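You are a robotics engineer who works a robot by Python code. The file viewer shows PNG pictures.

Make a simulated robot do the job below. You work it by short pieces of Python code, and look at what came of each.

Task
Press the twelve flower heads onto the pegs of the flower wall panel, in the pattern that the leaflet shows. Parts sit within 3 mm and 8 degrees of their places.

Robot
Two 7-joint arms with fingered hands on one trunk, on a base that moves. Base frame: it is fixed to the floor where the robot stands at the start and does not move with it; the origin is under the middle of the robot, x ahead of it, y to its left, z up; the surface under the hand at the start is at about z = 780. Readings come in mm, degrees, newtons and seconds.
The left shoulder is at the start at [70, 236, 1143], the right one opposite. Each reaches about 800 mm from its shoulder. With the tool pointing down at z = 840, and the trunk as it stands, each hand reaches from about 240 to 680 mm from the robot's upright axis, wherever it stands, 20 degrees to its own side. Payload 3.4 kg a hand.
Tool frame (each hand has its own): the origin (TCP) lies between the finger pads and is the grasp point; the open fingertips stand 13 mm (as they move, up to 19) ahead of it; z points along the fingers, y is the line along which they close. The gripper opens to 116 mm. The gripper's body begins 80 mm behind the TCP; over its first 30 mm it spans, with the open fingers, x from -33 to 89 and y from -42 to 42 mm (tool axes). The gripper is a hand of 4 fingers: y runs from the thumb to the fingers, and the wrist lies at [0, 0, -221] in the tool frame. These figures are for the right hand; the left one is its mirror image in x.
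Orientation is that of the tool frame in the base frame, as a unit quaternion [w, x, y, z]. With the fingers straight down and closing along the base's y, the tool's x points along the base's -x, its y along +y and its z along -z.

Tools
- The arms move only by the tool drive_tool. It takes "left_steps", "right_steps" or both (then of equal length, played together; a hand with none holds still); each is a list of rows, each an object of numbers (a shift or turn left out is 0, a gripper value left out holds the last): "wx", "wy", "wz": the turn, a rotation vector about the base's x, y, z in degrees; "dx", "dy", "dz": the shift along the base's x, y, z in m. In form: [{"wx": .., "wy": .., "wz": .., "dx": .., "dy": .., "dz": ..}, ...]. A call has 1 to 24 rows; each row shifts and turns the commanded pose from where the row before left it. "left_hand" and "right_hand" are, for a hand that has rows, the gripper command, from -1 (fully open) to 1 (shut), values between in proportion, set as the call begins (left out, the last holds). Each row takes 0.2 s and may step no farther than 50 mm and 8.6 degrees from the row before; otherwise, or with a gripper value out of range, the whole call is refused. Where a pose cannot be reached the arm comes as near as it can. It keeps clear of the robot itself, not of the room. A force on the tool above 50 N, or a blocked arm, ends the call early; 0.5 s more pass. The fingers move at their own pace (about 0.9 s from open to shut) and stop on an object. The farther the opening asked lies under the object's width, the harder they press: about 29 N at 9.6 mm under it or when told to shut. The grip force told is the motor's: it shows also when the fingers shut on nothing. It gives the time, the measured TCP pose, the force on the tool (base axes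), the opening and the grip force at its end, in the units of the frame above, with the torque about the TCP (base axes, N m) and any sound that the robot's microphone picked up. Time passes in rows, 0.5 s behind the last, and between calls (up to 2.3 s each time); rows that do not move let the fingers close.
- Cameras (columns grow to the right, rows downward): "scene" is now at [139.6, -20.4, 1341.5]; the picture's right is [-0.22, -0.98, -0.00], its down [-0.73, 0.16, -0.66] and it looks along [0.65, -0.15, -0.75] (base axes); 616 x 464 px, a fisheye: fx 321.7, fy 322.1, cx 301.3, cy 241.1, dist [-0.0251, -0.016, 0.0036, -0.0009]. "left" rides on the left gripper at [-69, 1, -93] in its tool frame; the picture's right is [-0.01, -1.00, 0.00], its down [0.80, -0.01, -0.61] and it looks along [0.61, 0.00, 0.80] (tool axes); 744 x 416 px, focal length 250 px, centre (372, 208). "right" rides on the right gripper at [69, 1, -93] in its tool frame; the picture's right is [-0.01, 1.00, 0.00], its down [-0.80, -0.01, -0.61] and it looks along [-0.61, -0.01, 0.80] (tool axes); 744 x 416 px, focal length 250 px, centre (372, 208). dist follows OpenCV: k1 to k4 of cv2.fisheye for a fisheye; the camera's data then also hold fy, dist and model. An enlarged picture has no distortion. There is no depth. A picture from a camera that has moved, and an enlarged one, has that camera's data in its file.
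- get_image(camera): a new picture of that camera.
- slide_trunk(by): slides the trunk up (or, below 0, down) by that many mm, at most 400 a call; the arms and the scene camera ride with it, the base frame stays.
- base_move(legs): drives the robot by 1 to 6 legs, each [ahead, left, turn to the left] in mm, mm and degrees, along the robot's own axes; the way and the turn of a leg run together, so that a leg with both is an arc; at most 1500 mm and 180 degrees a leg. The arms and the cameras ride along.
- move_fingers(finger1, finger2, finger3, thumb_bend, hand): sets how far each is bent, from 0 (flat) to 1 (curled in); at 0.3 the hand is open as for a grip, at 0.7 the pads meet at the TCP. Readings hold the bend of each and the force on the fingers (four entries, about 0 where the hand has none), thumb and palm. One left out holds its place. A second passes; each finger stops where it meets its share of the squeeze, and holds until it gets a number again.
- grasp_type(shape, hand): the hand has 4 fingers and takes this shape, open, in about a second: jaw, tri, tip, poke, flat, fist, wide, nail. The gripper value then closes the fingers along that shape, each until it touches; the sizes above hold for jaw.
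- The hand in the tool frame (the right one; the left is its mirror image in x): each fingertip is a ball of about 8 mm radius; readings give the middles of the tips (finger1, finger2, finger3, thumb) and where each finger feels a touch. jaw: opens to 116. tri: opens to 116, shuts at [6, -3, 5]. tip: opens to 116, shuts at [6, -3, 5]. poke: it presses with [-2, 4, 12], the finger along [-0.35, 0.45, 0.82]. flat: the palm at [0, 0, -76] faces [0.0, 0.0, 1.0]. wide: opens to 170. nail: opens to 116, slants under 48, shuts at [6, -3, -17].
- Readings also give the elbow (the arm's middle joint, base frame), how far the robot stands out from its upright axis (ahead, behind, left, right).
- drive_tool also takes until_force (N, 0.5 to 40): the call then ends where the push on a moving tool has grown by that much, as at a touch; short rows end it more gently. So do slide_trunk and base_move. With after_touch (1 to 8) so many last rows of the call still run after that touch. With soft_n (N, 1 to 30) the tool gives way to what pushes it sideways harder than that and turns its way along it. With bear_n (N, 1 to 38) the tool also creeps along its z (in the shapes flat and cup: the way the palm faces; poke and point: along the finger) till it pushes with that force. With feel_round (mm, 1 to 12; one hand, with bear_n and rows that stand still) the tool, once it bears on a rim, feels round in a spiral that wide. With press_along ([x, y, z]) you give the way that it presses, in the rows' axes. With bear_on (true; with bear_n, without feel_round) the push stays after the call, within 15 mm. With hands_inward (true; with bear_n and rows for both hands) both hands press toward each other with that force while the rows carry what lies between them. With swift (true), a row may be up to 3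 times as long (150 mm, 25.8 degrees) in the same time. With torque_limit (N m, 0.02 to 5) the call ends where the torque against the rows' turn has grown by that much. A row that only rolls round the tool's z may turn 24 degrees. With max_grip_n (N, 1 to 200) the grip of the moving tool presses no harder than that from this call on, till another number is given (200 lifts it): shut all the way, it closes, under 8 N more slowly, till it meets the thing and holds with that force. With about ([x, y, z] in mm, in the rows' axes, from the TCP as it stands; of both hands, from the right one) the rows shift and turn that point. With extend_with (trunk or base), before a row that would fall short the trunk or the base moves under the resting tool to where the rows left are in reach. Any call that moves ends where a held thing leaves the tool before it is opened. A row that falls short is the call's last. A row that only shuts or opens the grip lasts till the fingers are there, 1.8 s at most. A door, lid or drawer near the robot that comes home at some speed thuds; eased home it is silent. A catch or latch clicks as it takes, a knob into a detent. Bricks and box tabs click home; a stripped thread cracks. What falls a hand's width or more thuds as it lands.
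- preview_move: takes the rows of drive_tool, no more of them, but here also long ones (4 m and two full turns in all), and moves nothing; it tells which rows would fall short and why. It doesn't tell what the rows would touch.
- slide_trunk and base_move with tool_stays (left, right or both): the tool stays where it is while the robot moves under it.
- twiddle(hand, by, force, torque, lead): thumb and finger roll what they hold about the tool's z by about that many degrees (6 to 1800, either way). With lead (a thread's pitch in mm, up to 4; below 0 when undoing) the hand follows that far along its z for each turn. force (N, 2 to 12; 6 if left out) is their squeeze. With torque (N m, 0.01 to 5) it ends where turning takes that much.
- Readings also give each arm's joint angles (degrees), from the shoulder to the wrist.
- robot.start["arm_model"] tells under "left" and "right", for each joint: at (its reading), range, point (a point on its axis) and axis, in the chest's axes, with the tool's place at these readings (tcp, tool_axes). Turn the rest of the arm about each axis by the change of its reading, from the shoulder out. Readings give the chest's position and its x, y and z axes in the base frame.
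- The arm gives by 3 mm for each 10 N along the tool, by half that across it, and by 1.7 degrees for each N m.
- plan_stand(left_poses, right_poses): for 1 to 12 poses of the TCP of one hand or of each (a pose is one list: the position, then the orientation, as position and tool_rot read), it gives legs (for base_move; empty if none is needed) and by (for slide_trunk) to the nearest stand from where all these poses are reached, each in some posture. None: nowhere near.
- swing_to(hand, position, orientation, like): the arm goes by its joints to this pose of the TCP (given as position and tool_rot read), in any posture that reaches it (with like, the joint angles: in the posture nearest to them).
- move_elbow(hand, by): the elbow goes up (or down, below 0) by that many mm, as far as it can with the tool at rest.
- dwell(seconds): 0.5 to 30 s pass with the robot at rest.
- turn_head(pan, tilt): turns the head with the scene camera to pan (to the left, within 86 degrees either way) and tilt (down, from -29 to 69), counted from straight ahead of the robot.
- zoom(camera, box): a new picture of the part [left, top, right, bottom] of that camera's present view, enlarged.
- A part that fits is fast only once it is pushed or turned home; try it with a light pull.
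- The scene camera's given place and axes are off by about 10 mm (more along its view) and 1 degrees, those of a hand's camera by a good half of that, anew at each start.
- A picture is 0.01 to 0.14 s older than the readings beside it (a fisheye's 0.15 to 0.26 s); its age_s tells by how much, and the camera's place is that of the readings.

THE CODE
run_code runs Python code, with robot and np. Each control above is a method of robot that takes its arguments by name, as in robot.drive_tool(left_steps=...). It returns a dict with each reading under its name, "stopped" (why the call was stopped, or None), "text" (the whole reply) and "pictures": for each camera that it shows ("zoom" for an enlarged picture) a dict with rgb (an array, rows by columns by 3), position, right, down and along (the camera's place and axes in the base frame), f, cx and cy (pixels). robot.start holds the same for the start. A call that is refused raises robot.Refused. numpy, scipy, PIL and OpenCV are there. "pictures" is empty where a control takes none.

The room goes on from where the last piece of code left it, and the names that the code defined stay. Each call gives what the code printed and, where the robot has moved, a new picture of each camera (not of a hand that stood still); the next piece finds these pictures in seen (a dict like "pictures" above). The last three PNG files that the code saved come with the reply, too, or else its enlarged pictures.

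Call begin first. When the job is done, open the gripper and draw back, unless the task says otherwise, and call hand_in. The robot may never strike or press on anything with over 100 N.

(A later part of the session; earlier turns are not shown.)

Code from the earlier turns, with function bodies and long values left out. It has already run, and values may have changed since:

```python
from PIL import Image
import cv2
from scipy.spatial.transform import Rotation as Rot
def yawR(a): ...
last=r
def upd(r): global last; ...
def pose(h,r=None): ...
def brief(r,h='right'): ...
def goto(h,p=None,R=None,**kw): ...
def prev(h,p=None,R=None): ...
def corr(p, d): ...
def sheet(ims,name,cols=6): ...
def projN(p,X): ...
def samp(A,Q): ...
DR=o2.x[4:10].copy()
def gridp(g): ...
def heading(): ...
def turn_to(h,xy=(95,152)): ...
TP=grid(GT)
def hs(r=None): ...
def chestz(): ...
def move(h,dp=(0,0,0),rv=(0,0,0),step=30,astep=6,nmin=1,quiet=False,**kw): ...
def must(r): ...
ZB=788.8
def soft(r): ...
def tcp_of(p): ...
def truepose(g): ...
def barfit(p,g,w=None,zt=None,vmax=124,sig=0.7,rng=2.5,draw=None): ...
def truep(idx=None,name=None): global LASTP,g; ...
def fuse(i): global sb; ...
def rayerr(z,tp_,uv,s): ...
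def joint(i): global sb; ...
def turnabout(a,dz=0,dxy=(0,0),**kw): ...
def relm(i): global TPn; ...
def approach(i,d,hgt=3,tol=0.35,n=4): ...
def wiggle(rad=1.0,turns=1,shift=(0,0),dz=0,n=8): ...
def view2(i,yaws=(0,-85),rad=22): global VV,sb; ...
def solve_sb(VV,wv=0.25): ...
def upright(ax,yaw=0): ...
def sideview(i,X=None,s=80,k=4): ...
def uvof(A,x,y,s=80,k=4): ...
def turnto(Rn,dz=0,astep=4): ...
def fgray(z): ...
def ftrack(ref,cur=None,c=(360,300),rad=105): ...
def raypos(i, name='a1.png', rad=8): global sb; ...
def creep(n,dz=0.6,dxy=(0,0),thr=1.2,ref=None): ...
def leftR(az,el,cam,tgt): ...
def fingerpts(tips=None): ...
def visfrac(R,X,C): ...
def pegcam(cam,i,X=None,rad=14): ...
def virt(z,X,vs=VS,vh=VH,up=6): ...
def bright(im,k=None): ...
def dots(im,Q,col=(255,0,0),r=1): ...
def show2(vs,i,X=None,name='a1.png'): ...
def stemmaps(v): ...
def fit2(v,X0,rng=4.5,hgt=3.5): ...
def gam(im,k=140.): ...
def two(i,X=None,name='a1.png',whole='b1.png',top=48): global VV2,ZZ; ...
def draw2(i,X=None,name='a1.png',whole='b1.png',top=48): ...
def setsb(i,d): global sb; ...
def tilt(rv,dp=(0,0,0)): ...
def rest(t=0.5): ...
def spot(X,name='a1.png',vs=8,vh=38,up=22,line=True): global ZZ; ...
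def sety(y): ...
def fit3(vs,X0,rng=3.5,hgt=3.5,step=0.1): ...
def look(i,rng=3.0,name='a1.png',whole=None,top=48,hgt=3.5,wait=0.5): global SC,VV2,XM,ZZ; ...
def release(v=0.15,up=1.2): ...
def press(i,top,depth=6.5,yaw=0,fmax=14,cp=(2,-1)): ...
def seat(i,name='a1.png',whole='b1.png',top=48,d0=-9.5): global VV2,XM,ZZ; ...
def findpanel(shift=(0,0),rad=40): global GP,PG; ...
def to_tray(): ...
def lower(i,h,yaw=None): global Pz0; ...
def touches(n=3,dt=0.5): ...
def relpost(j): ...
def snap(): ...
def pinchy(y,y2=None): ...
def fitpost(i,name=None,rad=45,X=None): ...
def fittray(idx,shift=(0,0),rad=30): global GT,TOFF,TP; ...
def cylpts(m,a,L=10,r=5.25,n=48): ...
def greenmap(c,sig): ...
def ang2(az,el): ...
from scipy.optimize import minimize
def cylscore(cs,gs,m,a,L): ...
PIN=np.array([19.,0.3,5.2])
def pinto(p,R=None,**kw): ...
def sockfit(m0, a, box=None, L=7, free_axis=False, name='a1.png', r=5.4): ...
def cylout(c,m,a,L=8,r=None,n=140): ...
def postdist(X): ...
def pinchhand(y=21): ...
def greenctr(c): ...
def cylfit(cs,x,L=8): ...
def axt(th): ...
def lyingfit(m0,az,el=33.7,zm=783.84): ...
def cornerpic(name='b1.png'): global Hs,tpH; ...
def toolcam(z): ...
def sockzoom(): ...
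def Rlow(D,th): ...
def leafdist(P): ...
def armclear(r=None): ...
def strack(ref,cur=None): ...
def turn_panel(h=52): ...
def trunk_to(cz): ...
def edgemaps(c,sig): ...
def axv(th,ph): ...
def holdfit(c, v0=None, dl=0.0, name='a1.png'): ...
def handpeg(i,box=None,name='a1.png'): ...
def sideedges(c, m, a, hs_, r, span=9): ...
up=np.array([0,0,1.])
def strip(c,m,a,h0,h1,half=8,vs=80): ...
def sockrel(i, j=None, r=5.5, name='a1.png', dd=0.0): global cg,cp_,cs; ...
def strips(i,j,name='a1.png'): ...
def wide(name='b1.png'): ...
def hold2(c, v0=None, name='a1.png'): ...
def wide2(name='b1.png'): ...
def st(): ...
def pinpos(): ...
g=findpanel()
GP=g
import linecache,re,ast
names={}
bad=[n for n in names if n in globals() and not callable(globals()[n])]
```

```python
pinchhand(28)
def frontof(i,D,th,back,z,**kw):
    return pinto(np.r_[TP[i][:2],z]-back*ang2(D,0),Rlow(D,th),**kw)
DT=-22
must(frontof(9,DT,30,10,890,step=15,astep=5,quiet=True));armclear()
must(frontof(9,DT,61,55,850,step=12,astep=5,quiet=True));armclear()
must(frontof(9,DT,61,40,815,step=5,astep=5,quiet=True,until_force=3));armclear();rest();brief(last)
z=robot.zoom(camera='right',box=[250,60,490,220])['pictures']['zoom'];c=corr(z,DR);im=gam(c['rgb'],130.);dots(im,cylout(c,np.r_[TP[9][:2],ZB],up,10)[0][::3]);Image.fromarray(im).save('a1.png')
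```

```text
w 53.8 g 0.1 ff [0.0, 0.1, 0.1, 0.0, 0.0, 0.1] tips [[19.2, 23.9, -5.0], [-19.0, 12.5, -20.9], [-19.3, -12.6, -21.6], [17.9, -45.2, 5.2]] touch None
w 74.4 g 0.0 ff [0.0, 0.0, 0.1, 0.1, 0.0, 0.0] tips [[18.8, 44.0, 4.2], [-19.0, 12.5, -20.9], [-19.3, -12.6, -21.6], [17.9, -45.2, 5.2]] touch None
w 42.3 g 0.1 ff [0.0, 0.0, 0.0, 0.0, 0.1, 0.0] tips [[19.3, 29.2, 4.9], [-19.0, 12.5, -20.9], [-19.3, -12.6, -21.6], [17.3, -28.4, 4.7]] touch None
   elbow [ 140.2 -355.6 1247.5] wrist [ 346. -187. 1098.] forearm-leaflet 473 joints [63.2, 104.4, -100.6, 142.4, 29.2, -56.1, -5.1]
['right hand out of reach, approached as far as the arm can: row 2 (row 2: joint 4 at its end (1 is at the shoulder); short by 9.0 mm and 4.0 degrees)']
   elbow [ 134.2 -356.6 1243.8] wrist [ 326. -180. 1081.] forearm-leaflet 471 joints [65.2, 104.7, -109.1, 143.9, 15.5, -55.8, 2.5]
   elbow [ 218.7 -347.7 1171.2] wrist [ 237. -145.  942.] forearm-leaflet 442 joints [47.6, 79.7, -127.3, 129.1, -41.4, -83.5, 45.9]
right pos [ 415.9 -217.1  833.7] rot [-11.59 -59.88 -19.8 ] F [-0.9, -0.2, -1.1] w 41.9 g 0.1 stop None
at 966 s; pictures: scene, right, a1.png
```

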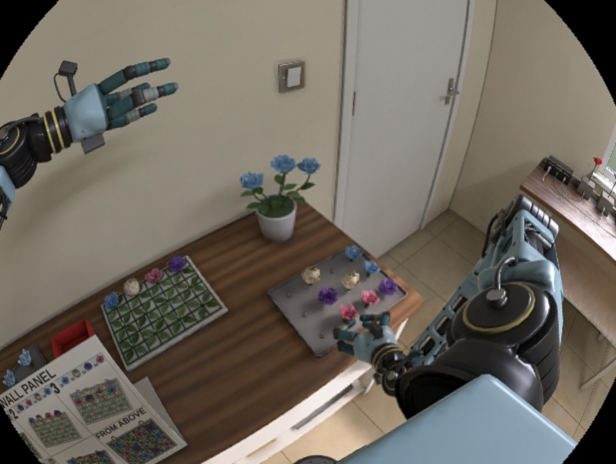

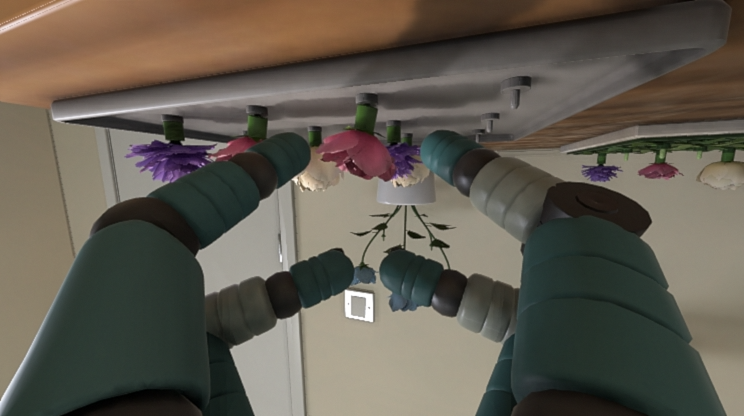

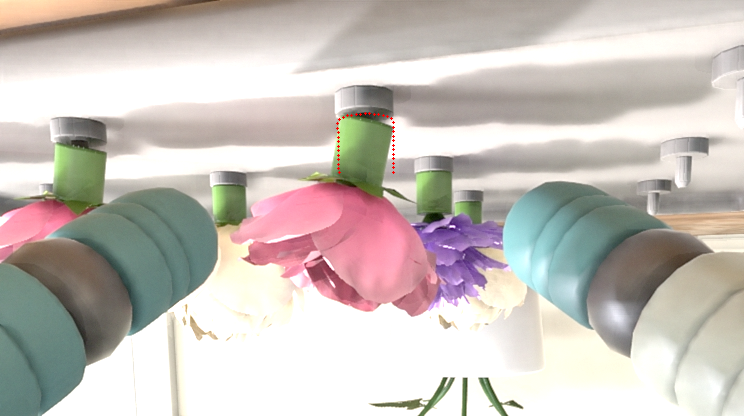

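```python
must(frontof(9,DT,61,22,805,step=3,quiet=True,until_force=2.5))
must(frontof(9,DT,61,10,799.5,step=2.5,quiet=True,until_force=2.5));rest();brief(last);hs()
def standfit(m0,a0,name='a1.png',L=9,post=True):
    # socket standing free, seen by the hand camera; all in the tool frame
    p0=robot.get_image(camera='right')['pictures']['right'];t,R=tcp_of(p0);mt=R.inv().apply(np.array(m0)-t);at=R.inv().apply(a0)
    u=projN(corr(p0,DR),np.array(m0)+4*np.array(a0));c=toolcam(robot.zoom(camera='right',box=[float(u[0]-62),float(u[1]-35),float(u[0]+62),float(u[1]+34.3)])['pictures']['zoom'])
    e3=mt-c['position'];e3/=np.linalg.norm(e3);e1=np.cross(at,e3);e1/=np.linalg.norm(e1);e2=np.cross(e3,e1)
    geo=lambda v:(mt+v[0]*e1+v[1]*e2+v[2]*e3,Rot.from_rotvec(np.radians(v[3])*e3+np.radians(v[4])*e1).apply(at))
    v=np.zeros(5)
    for sig in (12,5):
        g=greenmap(c,sig);f=lambda u:-cylscore([c],[g],*geo([u[0],u[1],0,u[2],0]),L)[0];u=v[[0,1,3]];u=minimize(f,u,method='Nelder-Mead',options=dict(initial_simplex=u+np.vstack([np.zeros(3),np.diag([1,1,8])])*sig/8,xatol=.02)).x;v[[0,1,3]]=u
    def sc(v,G):
        Q,N=cylout(c,*geo(v),L,r=5.53);q=Q[None]-.5;d=samp(G[0],q)*N[None,:,0,None]+samp(G[1],q)*N[None,:,1,None];return np.tanh(np.linalg.norm(d,axis=-1)/0.5).mean()
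    for sig in (3,1.5):
        G=edgemaps(c,sig);o=minimize(lambda u:-sc(u,G),v,method='Nelder-Mead',options=dict(initial_simplex=v+np.vstack([np.zeros(5),np.diag([.2,.2,2,2,4])])*sig/3,xatol=.01,fatol=1e-4));v=o.x
    m,a=geo(v);im=gam(c['rgb'],130.);dots(im,cylout(c,m,a,L,r=5.53)[0][::2]);Image.fromarray(cv2.resize(im,None,fx=1.6,fy=1.6)).save(name)
    mw=t+R.apply(m);aw=R.apply(a);print('stand v',v.round(2),'score %.2f'%-o.fun,'mouth',mw.round(2),'axis',aw.round(2),'pinch-mouth',(t+R.apply(PIN)-mw).round(2));return mw,aw,t+R.apply(PIN)
mw,aw,pw=standfit(np.r_[TP[9][:2],ZB],up);wide2()
```

```text
right pos [ 443.  -227.1  817.9] rot [-11.24 -60.19 -20.06] F [0.3, -0.2, -0.2] w 41.9 g 0.1 stop None
w 41.9 g 0.1 ff [0.0, 0.1, 0.1, 0.0, 0.1, 0.1] tips [[19.3, 29.2, 4.9], [-18.6, 12.6, -20.3], [-19.3, -12.6, -21.6], [17.3, -28.4, 4.7]] touch None
stand v [ 0.1   0.06  3.98 12.49  8.91] score 0.91 mouth [ 450.76 -231.18  788.2 ] axis [ 0.05 -0.26  0.96] pinch-mouth [-11.66   4.85  10.36]
at 970 s; pictures: scene, right, a1.png, b1.png
```

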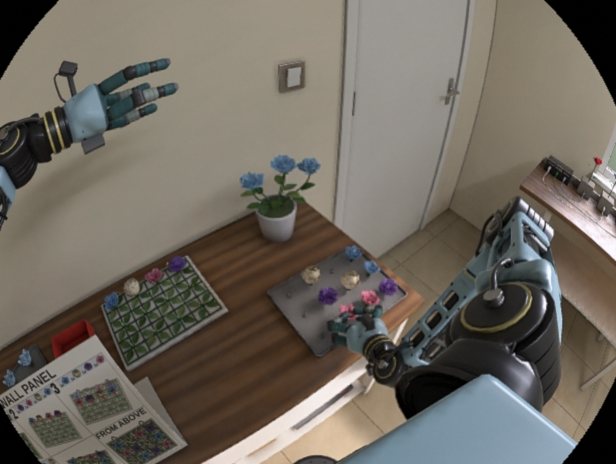

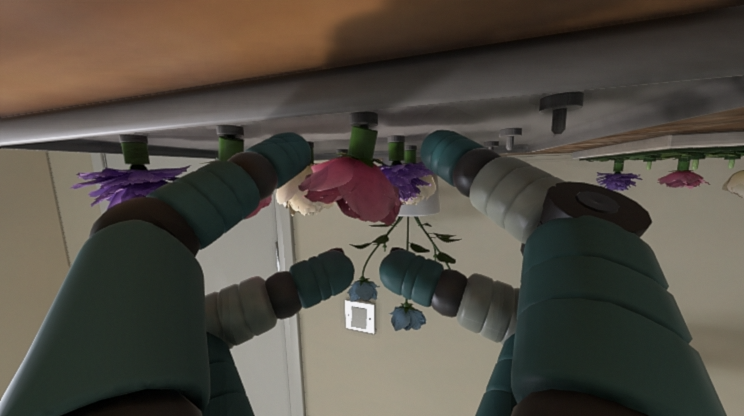

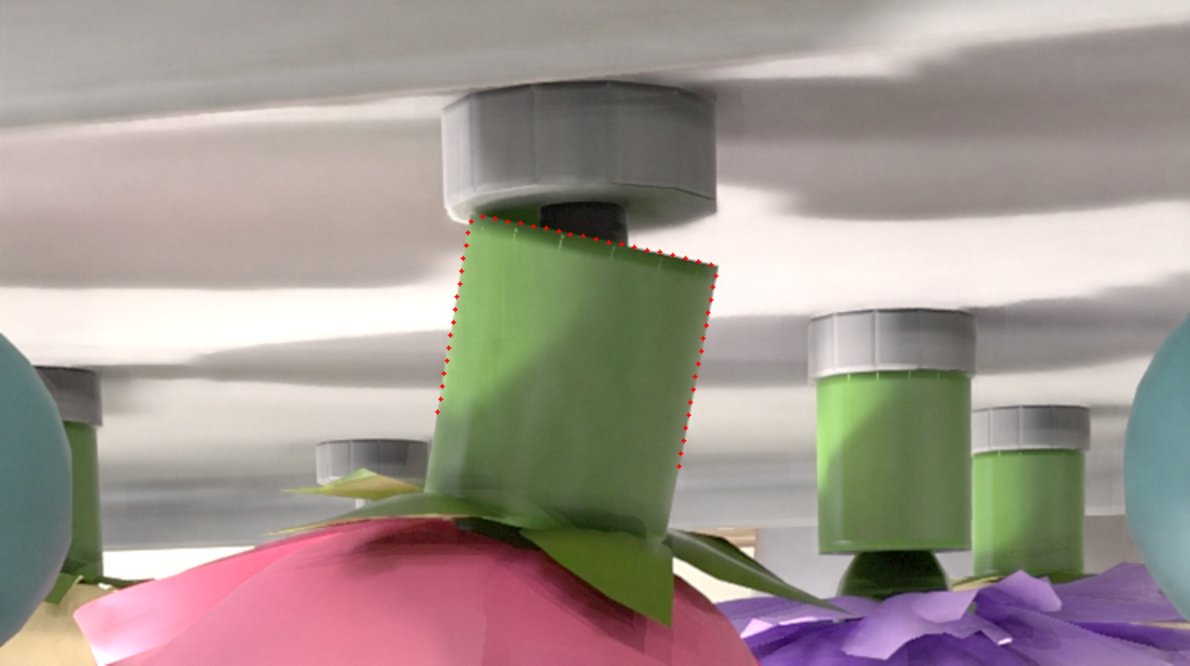

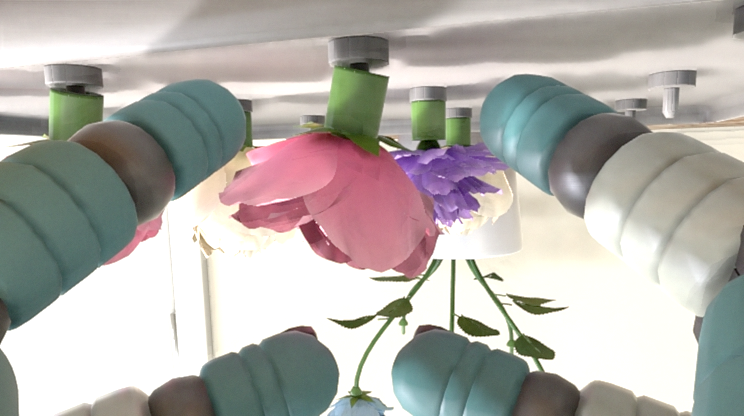

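```python
must(move('right',(5,-2,-3.4),step=2,quiet=True,until_force=2.5));pinchy(21)
must(move('right',(6.05,-2.5,-2.0),step=2,quiet=True,until_force=2.5));rest();hs()
ims=[wide2(None)];pinchy(17);ims.append(wide2(None));pinchy(15);ims.append(wide2(None));sheet(ims,'b1.png',2)
mw,aw,pw=standfit(mw-[1.6,-0.6,0],aw)
```

```text
w 27.1 g 0.1 ff [0.1, 0.0, 0.0, 0.1, 0.0, 0.1] tips [[18.8, 21.1, 4.6], [-18.6, 12.6, -20.3], [-19.3, -12.6, -21.6], [18.3, -20.9, 4.8]] touch None
w 27.1 g 0.1 ff [0.0, 0.0, 0.0, 0.0, 0.0, 0.0] tips [[18.8, 21.1, 4.6], [-18.6, 12.6, -20.3], [-19.3, -12.6, -21.6], [18.3, -20.9, 4.8]] touch None
w 20.8 g 0.0 ff [0.0, 0.0, 0.0, 0.0, 0.0, 0.0] tips [[19.3, 17.6, 4.3], [-18.6, 12.6, -20.3], [-19.3, -12.6, -21.6], [19.0, -18.0, 5.2]] touch None
w 15.4 g 0.1 ff [0.1, 0.0, 0.1, 0.0, 0.1, 0.1] tips [[19.1, 14.8, 4.8], [-18.6, 12.6, -20.3], [-19.3, -12.6, -21.6], [18.1, -15.3, 5.6]] touch None
stand v [ 0.5   1.15  0.85 -1.67 -0.79] score 0.93 mouth [ 450.2  -230.76  789.29] axis [ 0.05 -0.23  0.97] pinch-mouth [-0.1  -0.34  5.51]
at 976 s; pictures: scene, right, b1.png, a1.png
```

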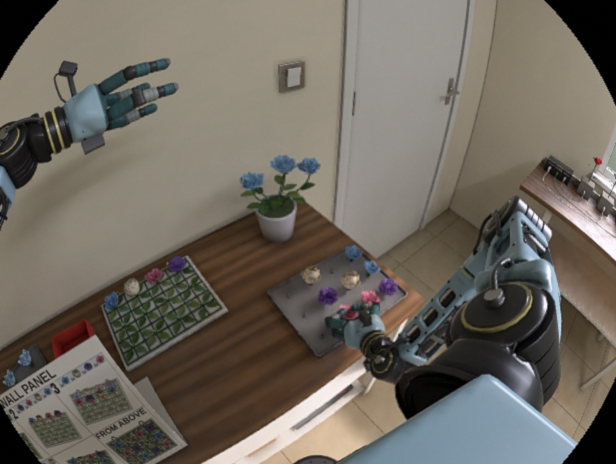

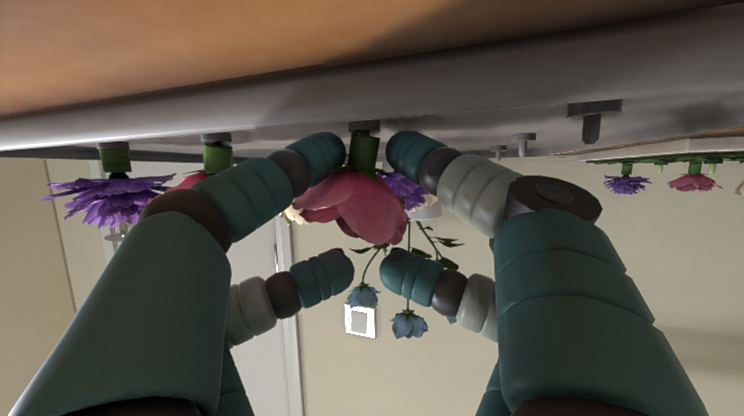

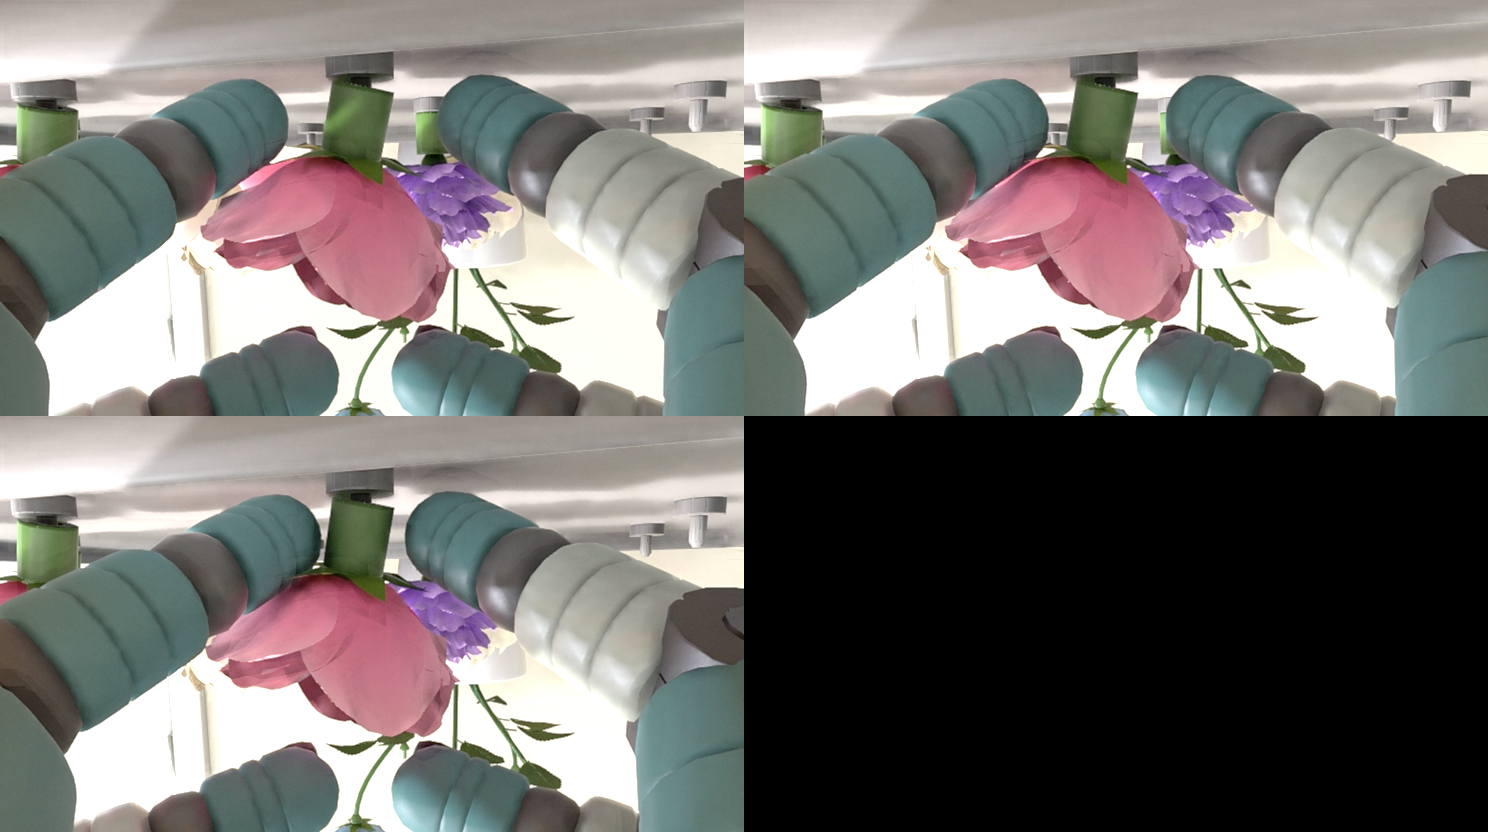

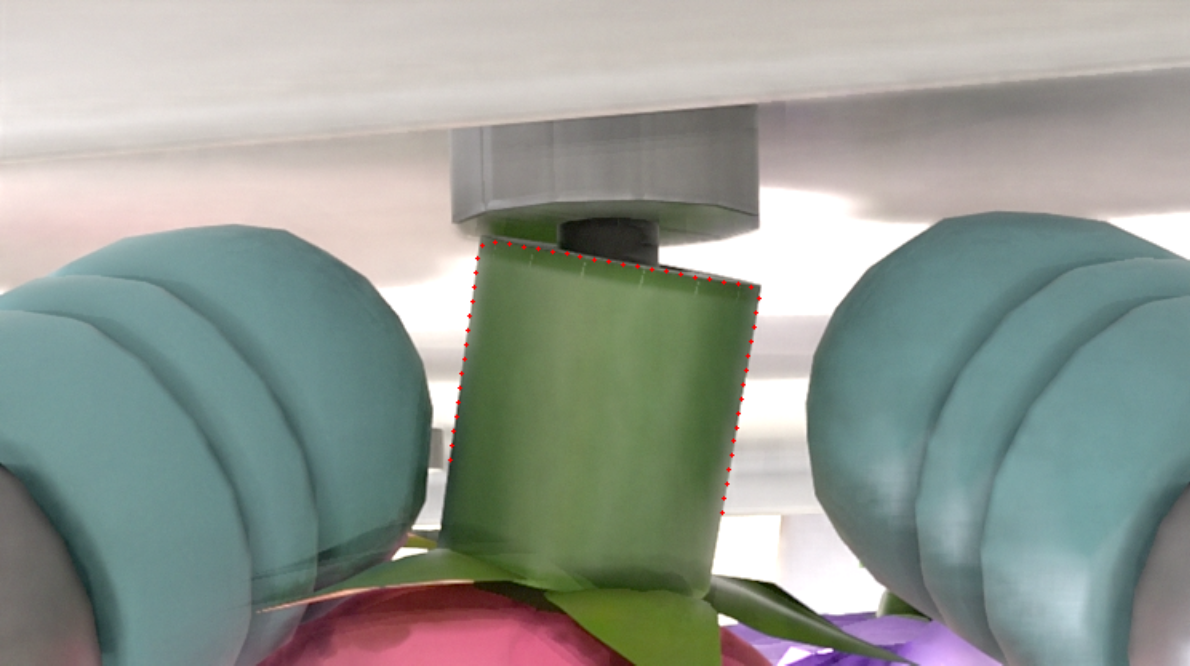

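```python
ims=[]
for t_ in(13.5,12.3):
    upd(robot.move_fingers(thumb_bend=float(0.3+(66-t_)/145),hand='right'));hs();ims.append(wide2(None))
sheet(ims,'b1.png',2);mw,aw,pw=standfit(mw,aw)
```

```text
w 14.5 g 0.0 ff [0.0, 0.0, 0.1, 0.0, 0.0, 0.0] tips [[19.1, 14.8, 4.8], [-18.6, 12.6, -20.3], [-19.3, -12.6, -21.6], [18.1, -13.9, 5.4]] touch None
w 12.4 g 0.0 ff [0.1, 0.1, 0.0, 0.0, 0.1, 0.1] tips [[19.1, 14.8, 4.8], [-18.6, 12.6, -20.3], [-19.3, -12.6, -21.6], [17.6, -11.7, 5.0]] touch None
stand v [ -0.29  -1.24   1.44 -13.76 -10.58] score 0.79 mouth [ 451.32 -231.31  787.83] axis [-0.02  0.07  1.  ] pinch-mouth [-1.33  0.21  6.96]
at 978 s; pictures: scene, b1.png, a1.png
```

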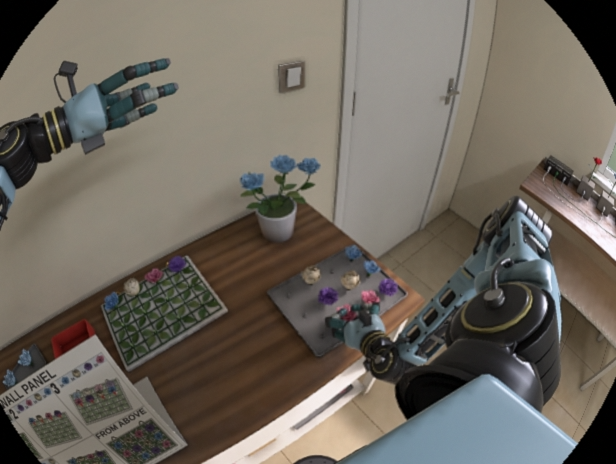

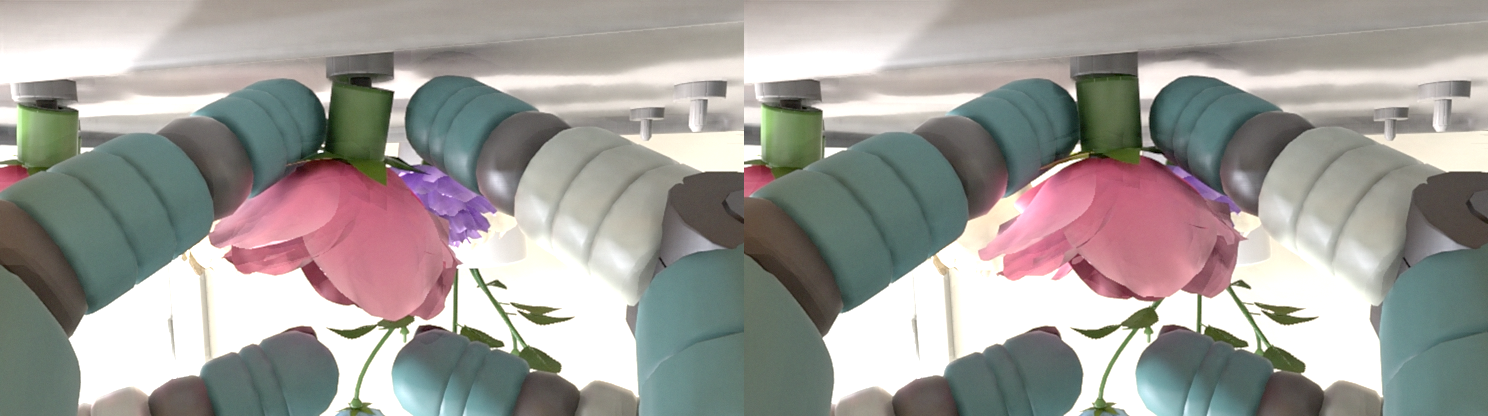

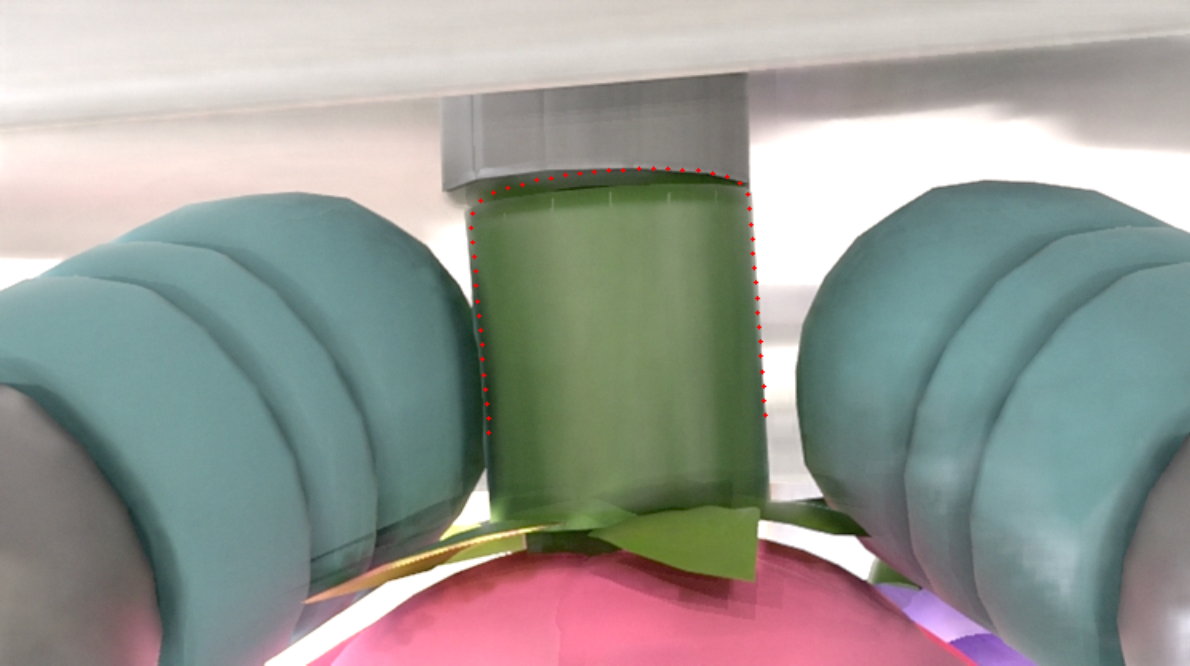

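```python
ims=[];pinchy(13.6,13.4);ims.append(wide2(None))
must(move('right',1.4*ang2(DT,0),quiet=True));upd(robot.drive_tool(right_steps=[{}],max_grip_n=18));mw,aw,pw=standfit(mw,up,name='c1.png')
for y in(12.3,11.2,10.2):
    pinchy(y);ims.append(wide2(None))
sheet(ims,'b1.png',2);Z1=sockzoom();HV2,sb,sa=hold2(Z1,[6.5,-0.1,61,0,1])
```

```text
w 12.4 g 0.1 ff [0.0, 0.1, 0.0, 0.1, 0.0, 0.0] tips [[18.5, 13.9, 4.3], [-18.6, 12.6, -20.3], [-19.3, -12.6, -21.6], [18.1, -14.4, 5.3]] touch None
stand v [-0.11 -1.32 -1.76  1.29 -0.49] score 0.87 mouth [ 449.5  -230.66  786.78] axis [-0.02 -0.02  1.  ] pinch-mouth [ 0.86 -1.19  7.2 ]
w 10.8 g 0.1 ff [0.0, 0.0, 0.1, 0.1, 0.3, 0.1] tips [[19.5, 12.8, 4.4], [-18.6, 12.6, -20.3], [-19.3, -12.6, -21.6], [17.6, -12.9, 5.2]] touch None
w 10.8 g 0.8 ff [0.2, 0.0, 0.1, 0.1, 0.2, 0.0] tips [[19.5, 12.8, 4.4], [-18.6, 12.6, -20.3], [-19.3, -12.6, -21.6], [17.6, -12.9, 5.2]] touch None
w 7.3 g 3.3 ff [3.3, 0.1, 0.0, 0.0, 3.4, 0.1] tips [[19.0, 12.5, 5.7], [-18.6, 12.6, -20.3], [-19.3, -12.6, -21.6], [19.8, -11.0, 5.0]] touch [[18.5, 4.8, 4.9], None, None, [19.7, -4.5, 4.0]]
   hold h0 9.03 y 0.56 theta 65.3 roll -0.5 dl -7.20 score 0.78 mouth [23.9   0.64 14.91]
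at 982 s; pictures: scene, right, c1.png, b1.png, a1.png
```

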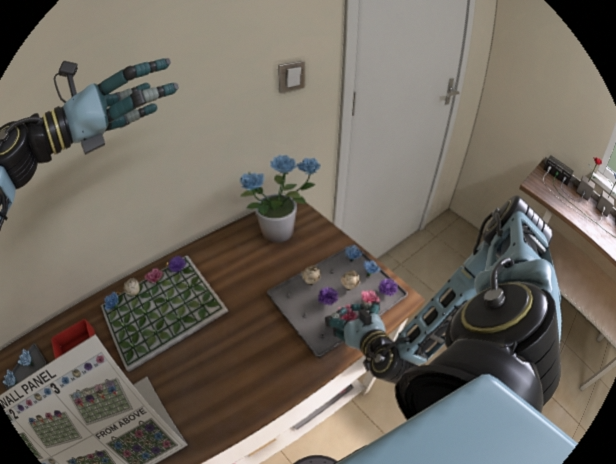

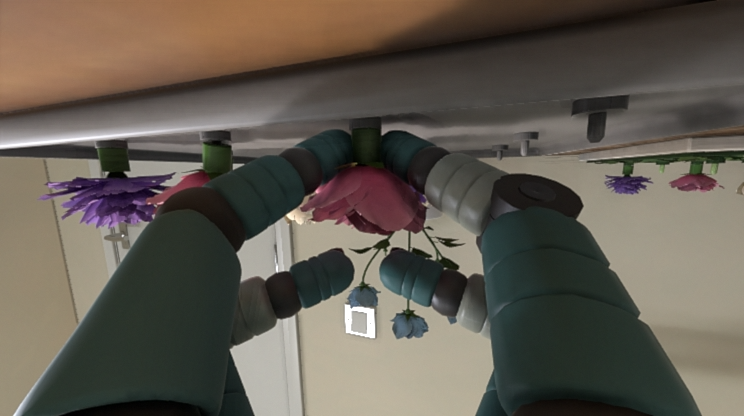

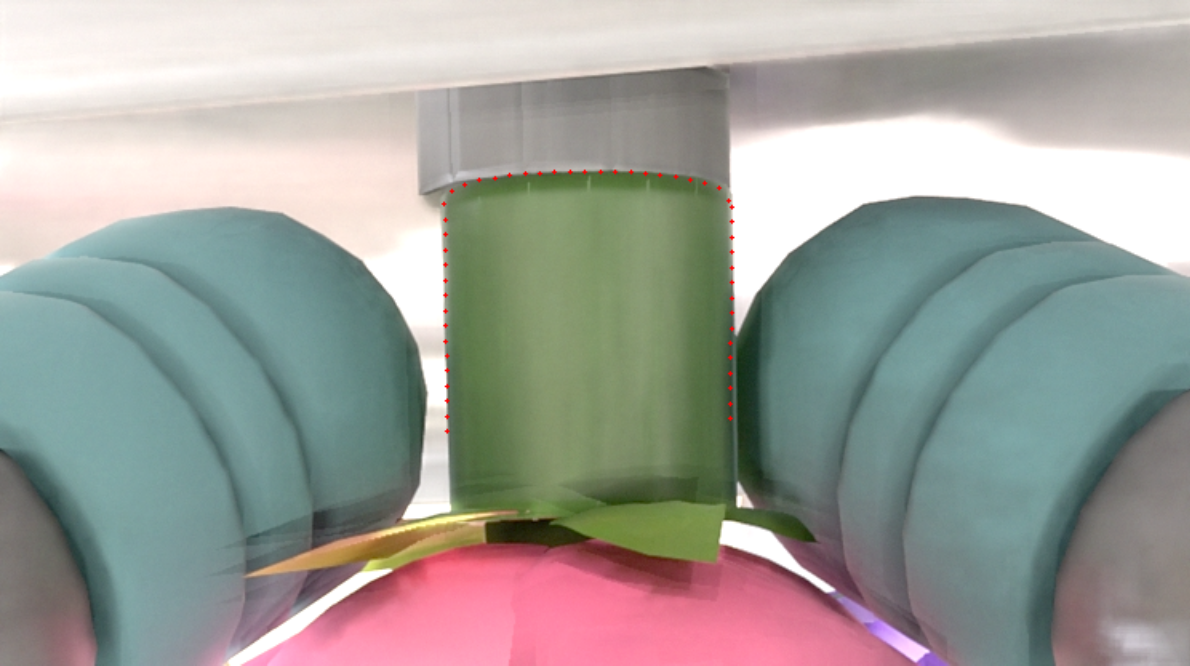

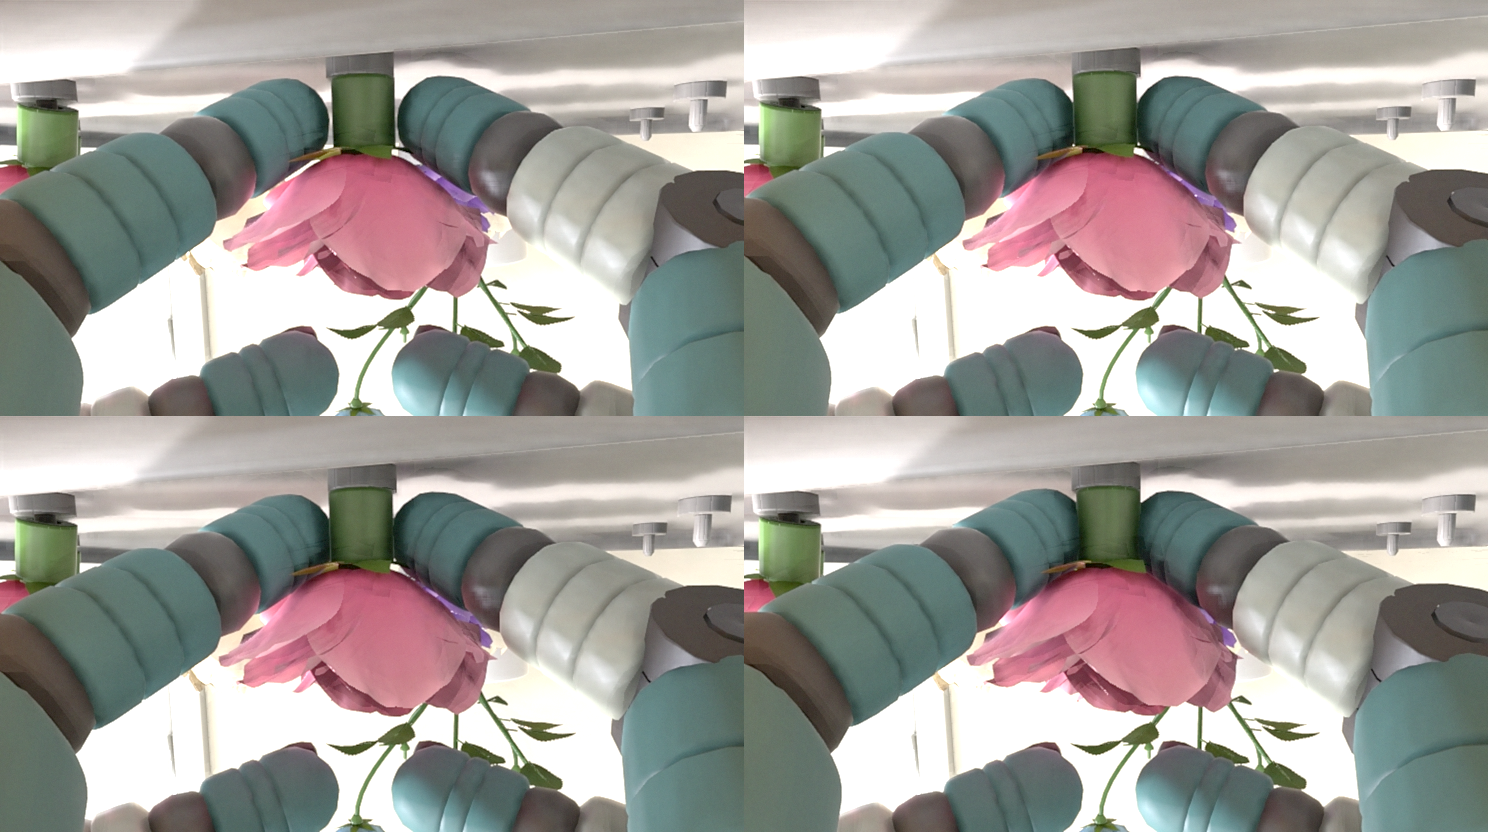

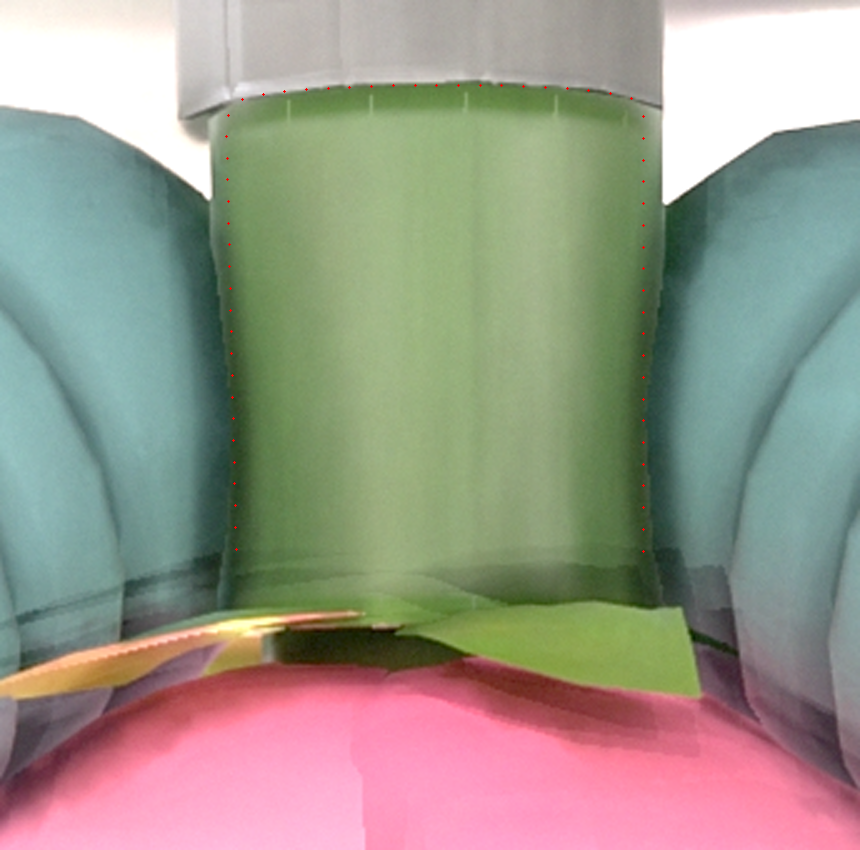

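```python
soft(move('right',(0,0,5),step=1.3,quiet=True));hs();Z2=strack(Z1);ims=[wide2(None)]
soft(move('right',(0,0,9),step=2.3,quiet=True));hs();Z2=strack(Z1);ims.append(wide2(None))
soft(move('right',(0,0,60),step=8,quiet=True));hs();rest();Z1=sockzoom();sheet(ims,'b1.png',2)
def hold3(c,v0,name='a1.png',L=3.0):
    # socket in the pinch: only the part below the pads counts for the width
    def geo(v):
        a=axv(v[2],v[3]);w=np.array([np.cos(np.radians(v[2])),0,-np.sin(np.radians(v[2]))]);return np.array([18.7,v[1],4.6])+v[4]*w-v[0]*a,a
    def sc(v,G):
        m,a=geo(v);Q,N=cylout(c,m,a,L,r=5.52,n=300);u0=projN(c,m);u1=projN(c,m+a*L);Q,N=Q[Q[:,1]<u1[1]],N[Q[:,1]<u1[1]]
        q=Q[None]-.5;d=samp(G[0],q)*N[None,:,0,None]+samp(G[1],q)*N[None,:,1,None];return np.tanh(np.linalg.norm(d,axis=-1)/0.7).mean()
    best=None
    for dl in(v0[4]-2,v0[4],v0[4]+2.5):
        v=np.array(v0,float);v[4]=dl
        for sig in (4,2,1.0):
            G=edgemaps(c,sig);o=minimize(lambda u:-sc(u,G),v,method='Nelder-Mead',options=dict(initial_simplex=v+np.vstack([np.zeros(5),np.diag([.2,.2,3,2,1.0])])*sig/3,xatol=.01,fatol=1e-4));v=o.x
        if best is None or o.fun<best[0]:best=(o.fun,v)
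    v=best[1];m,a=geo(v);im=gam(c['rgb'],110.);im=cv2.resize(im[60:400,200:544],None,fx=2.5,fy=2.5,interpolation=cv2.INTER_CUBIC);dots(im,(cylout(c,m,a,12,r=5.52)[0][::2]-[200,60])*2.5);Image.fromarray(im).save(name)
    print('   hold h0 %.2f y %.2f theta %.1f roll %.1f dl %.2f'%tuple(v),'score %.2f'%-best[0],'mouth',m.round(2));return v,m,a
HV2,sb,sa=hold3(Z1,[8,0.5,61,0,2])
```

```text
w 7.3 g 3.4 ff [3.6, 0.1, 0.0, 0.0, 3.4, 0.1] tips [[19.0, 12.5, 5.7], [-18.6, 12.6, -20.3], [-19.3, -12.6, -21.6], [18.0, -11.7, 4.8]] touch [[19.8, 5.9, 4.4], None, None, [19.3, -5.3, 3.4]]
   socket shift px [1 5] cc 0.55 ff [3.6, 0.1, 0.0, 0.0, 3.4, 0.1]
w 7.2 g 3.1 ff [3.4, 0.0, 0.0, 0.0, 3.3, 0.1] tips [[19.0, 12.5, 5.7], [-18.6, 12.6, -20.3], [-19.3, -12.6, -21.6], [18.0, -11.7, 4.8]] touch [[19.5, 6.5, 3.3], None, None, [19.0, -4.7, 2.5]]
   socket shift px [ 5 10] cc 0.49 ff [3.4, 0.0, 0.0, 0.0, 3.3, 0.1]
w 7.2 g 3.5 ff [3.4, 0.0, 0.0, 0.1, 3.2, 0.0] tips [[19.0, 12.5, 5.7], [-18.6, 12.6, -20.3], [-19.3, -12.6, -21.6], [18.0, -11.7, 4.8]] touch [[19.3, 5.6, 3.2], None, None, [19.0, -5.3, 3.2]]
   hold h0 7.47 y 1.00 theta 62.6 roll 1.1 dl 2.17 score 0.78 mouth [26.33  0.86  6.12]
at 987 s; pictures: scene, right, b1.png, a1.png
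```

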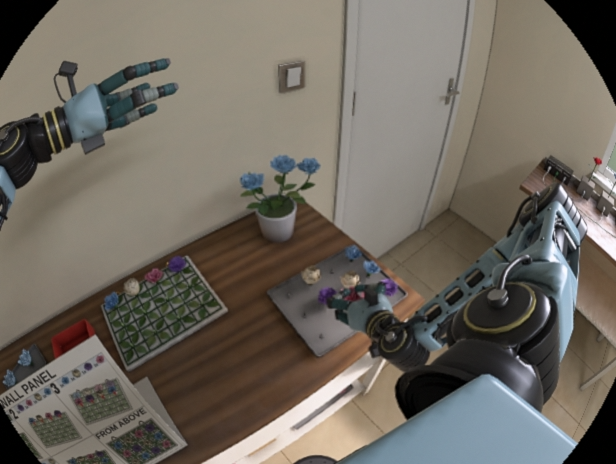

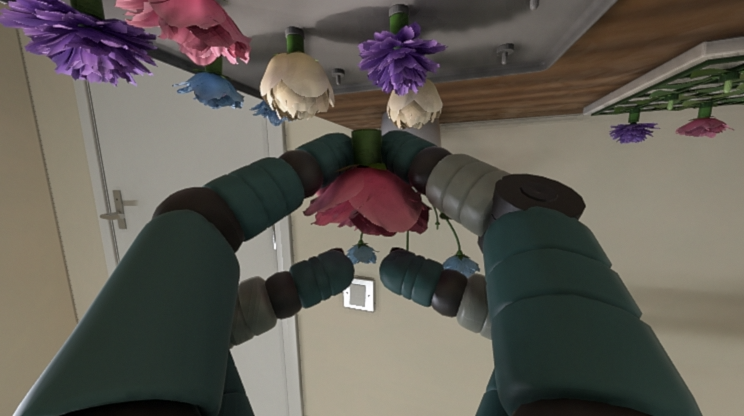

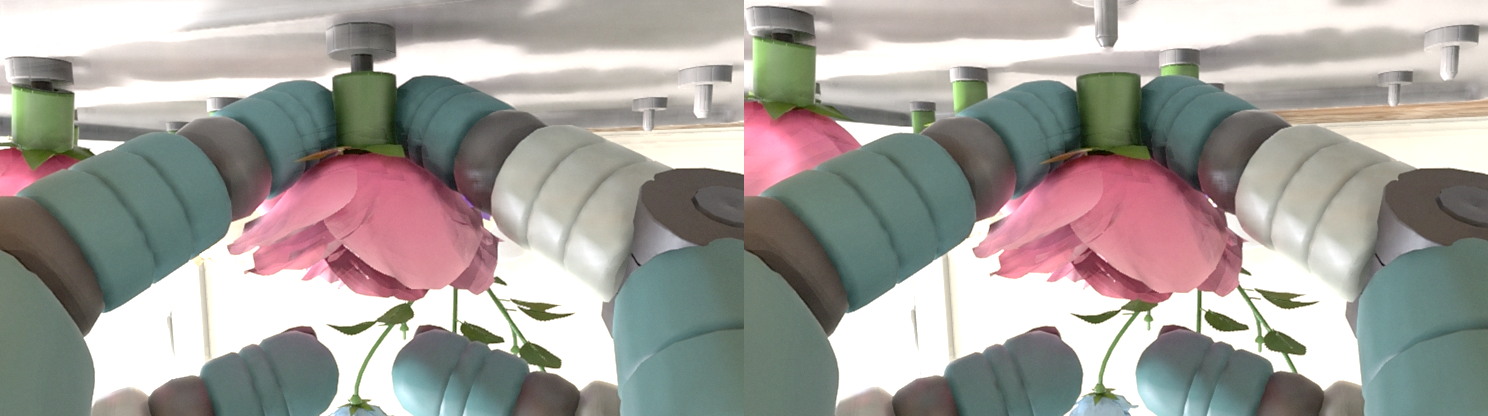

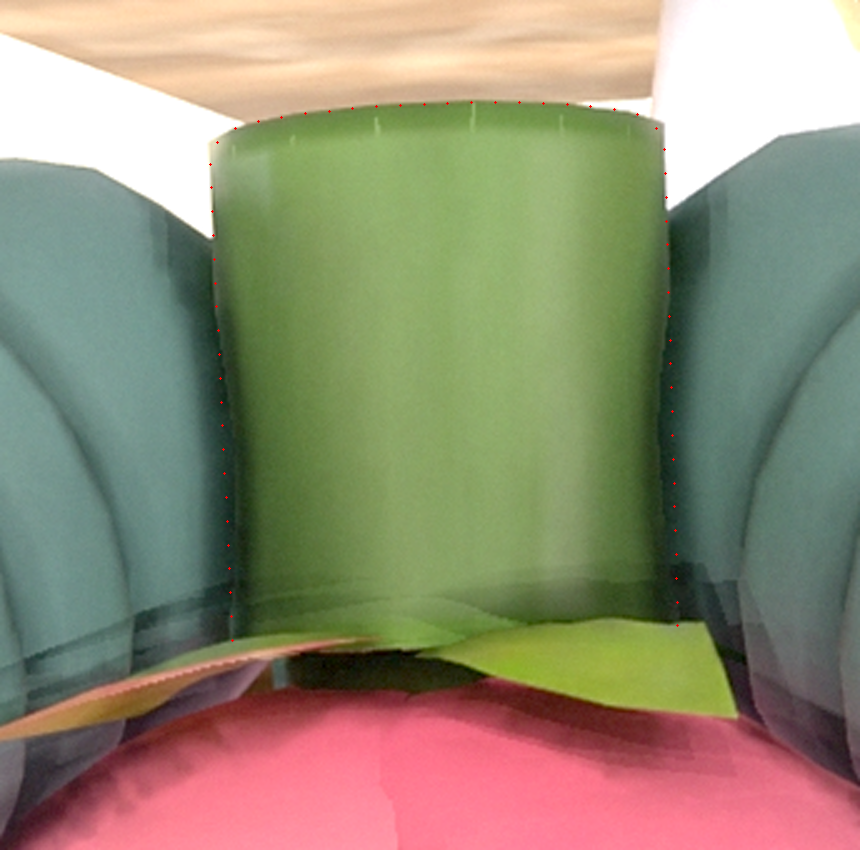

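```python
def carry_low():
    h=heading();x,y,_=last['robot x, y, heading'];P=np.r_[np.array([x,y])+Rot.from_euler('z',h,degrees=True).apply([300,-520,0])[:2],905]
    q=pinpos();soft(pinto([q[0],q[1],905],step=10,quiet=True))
    R=Rlow(h-30,60);print(prev('right',P-R.apply(PIN),R)[:200]);soft(pinto(P,R,step=15,astep=3,quiet=True));hs();armclear();assert pose('left')[0][2]>1200
    soft(turn_to(52))
    if abs(heading()-52)>3: soft(turn_to(52))
    hs();armclear();upd(robot.turn_head(pan=-58,tilt=40))
carry_low();Z2=strack(Z1);print(pinpos())
```

```text
every row is in reach
right fingertips at the last pose, as now bent (base frame): [[414.0, -350.0, 905.0], [411.0, -347.0, 951.0], [399.0, -370.0, 951.0], [403.0, -370.0, 906.0]]
w 6.0 g 2.6 ff [2.6, 0.0, 0.1, 0.1, 2.3, 0.0] tips [[19.5, 11.3, 5.3], [-18.6, 12.6, -20.3], [-19.3, -12.6, -21.6], [17.5, -10.2, 4.4]] touch [[19.2, 5.0, 1.9], None, None, [19.7, -4.3, 1.1]]
   elbow [  90.6 -337.2 1290.5] wrist [ 243. -274. 1035.] forearm-leaflet 575 joints [50.2, 117.6, -114.2, 133.3, -41.5, -49.2, 47.5]
base [97.2, 146.4, 51.2] None ['right_touch: [[19.3, 5.4, 2.3], -, -, [18.5, -4.5, 2.4]]']
w 5.6 g 2.5 ff [2.5, 0.1, 0.0, 0.1, 2.2, 0.0] tips [[19.2, 10.4, 4.4], [-18.6, 12.6, -20.3], [-19.3, -12.6, -21.6], [17.5, -10.2, 4.4]] touch [[19.3, 5.4, 2.3], None, None, [18.5, -4.5, 2.4]]
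   elbow [ 468.2 -168.  1289.7] wrist [ 516.   -7. 1037.] forearm-leaflet 235 joints [50.2, 117.6, -114.2, 133.3, -41.3, -49.2, 47.4]
   socket shift px [-5 13] cc 0.34 ff [2.3, 0.0, 0.1, 0.1, 2.2, 0.0]
[689.18  60.36 906.03]
at 995 s; pictures: scene, right, left, 2053_zoom.png
```

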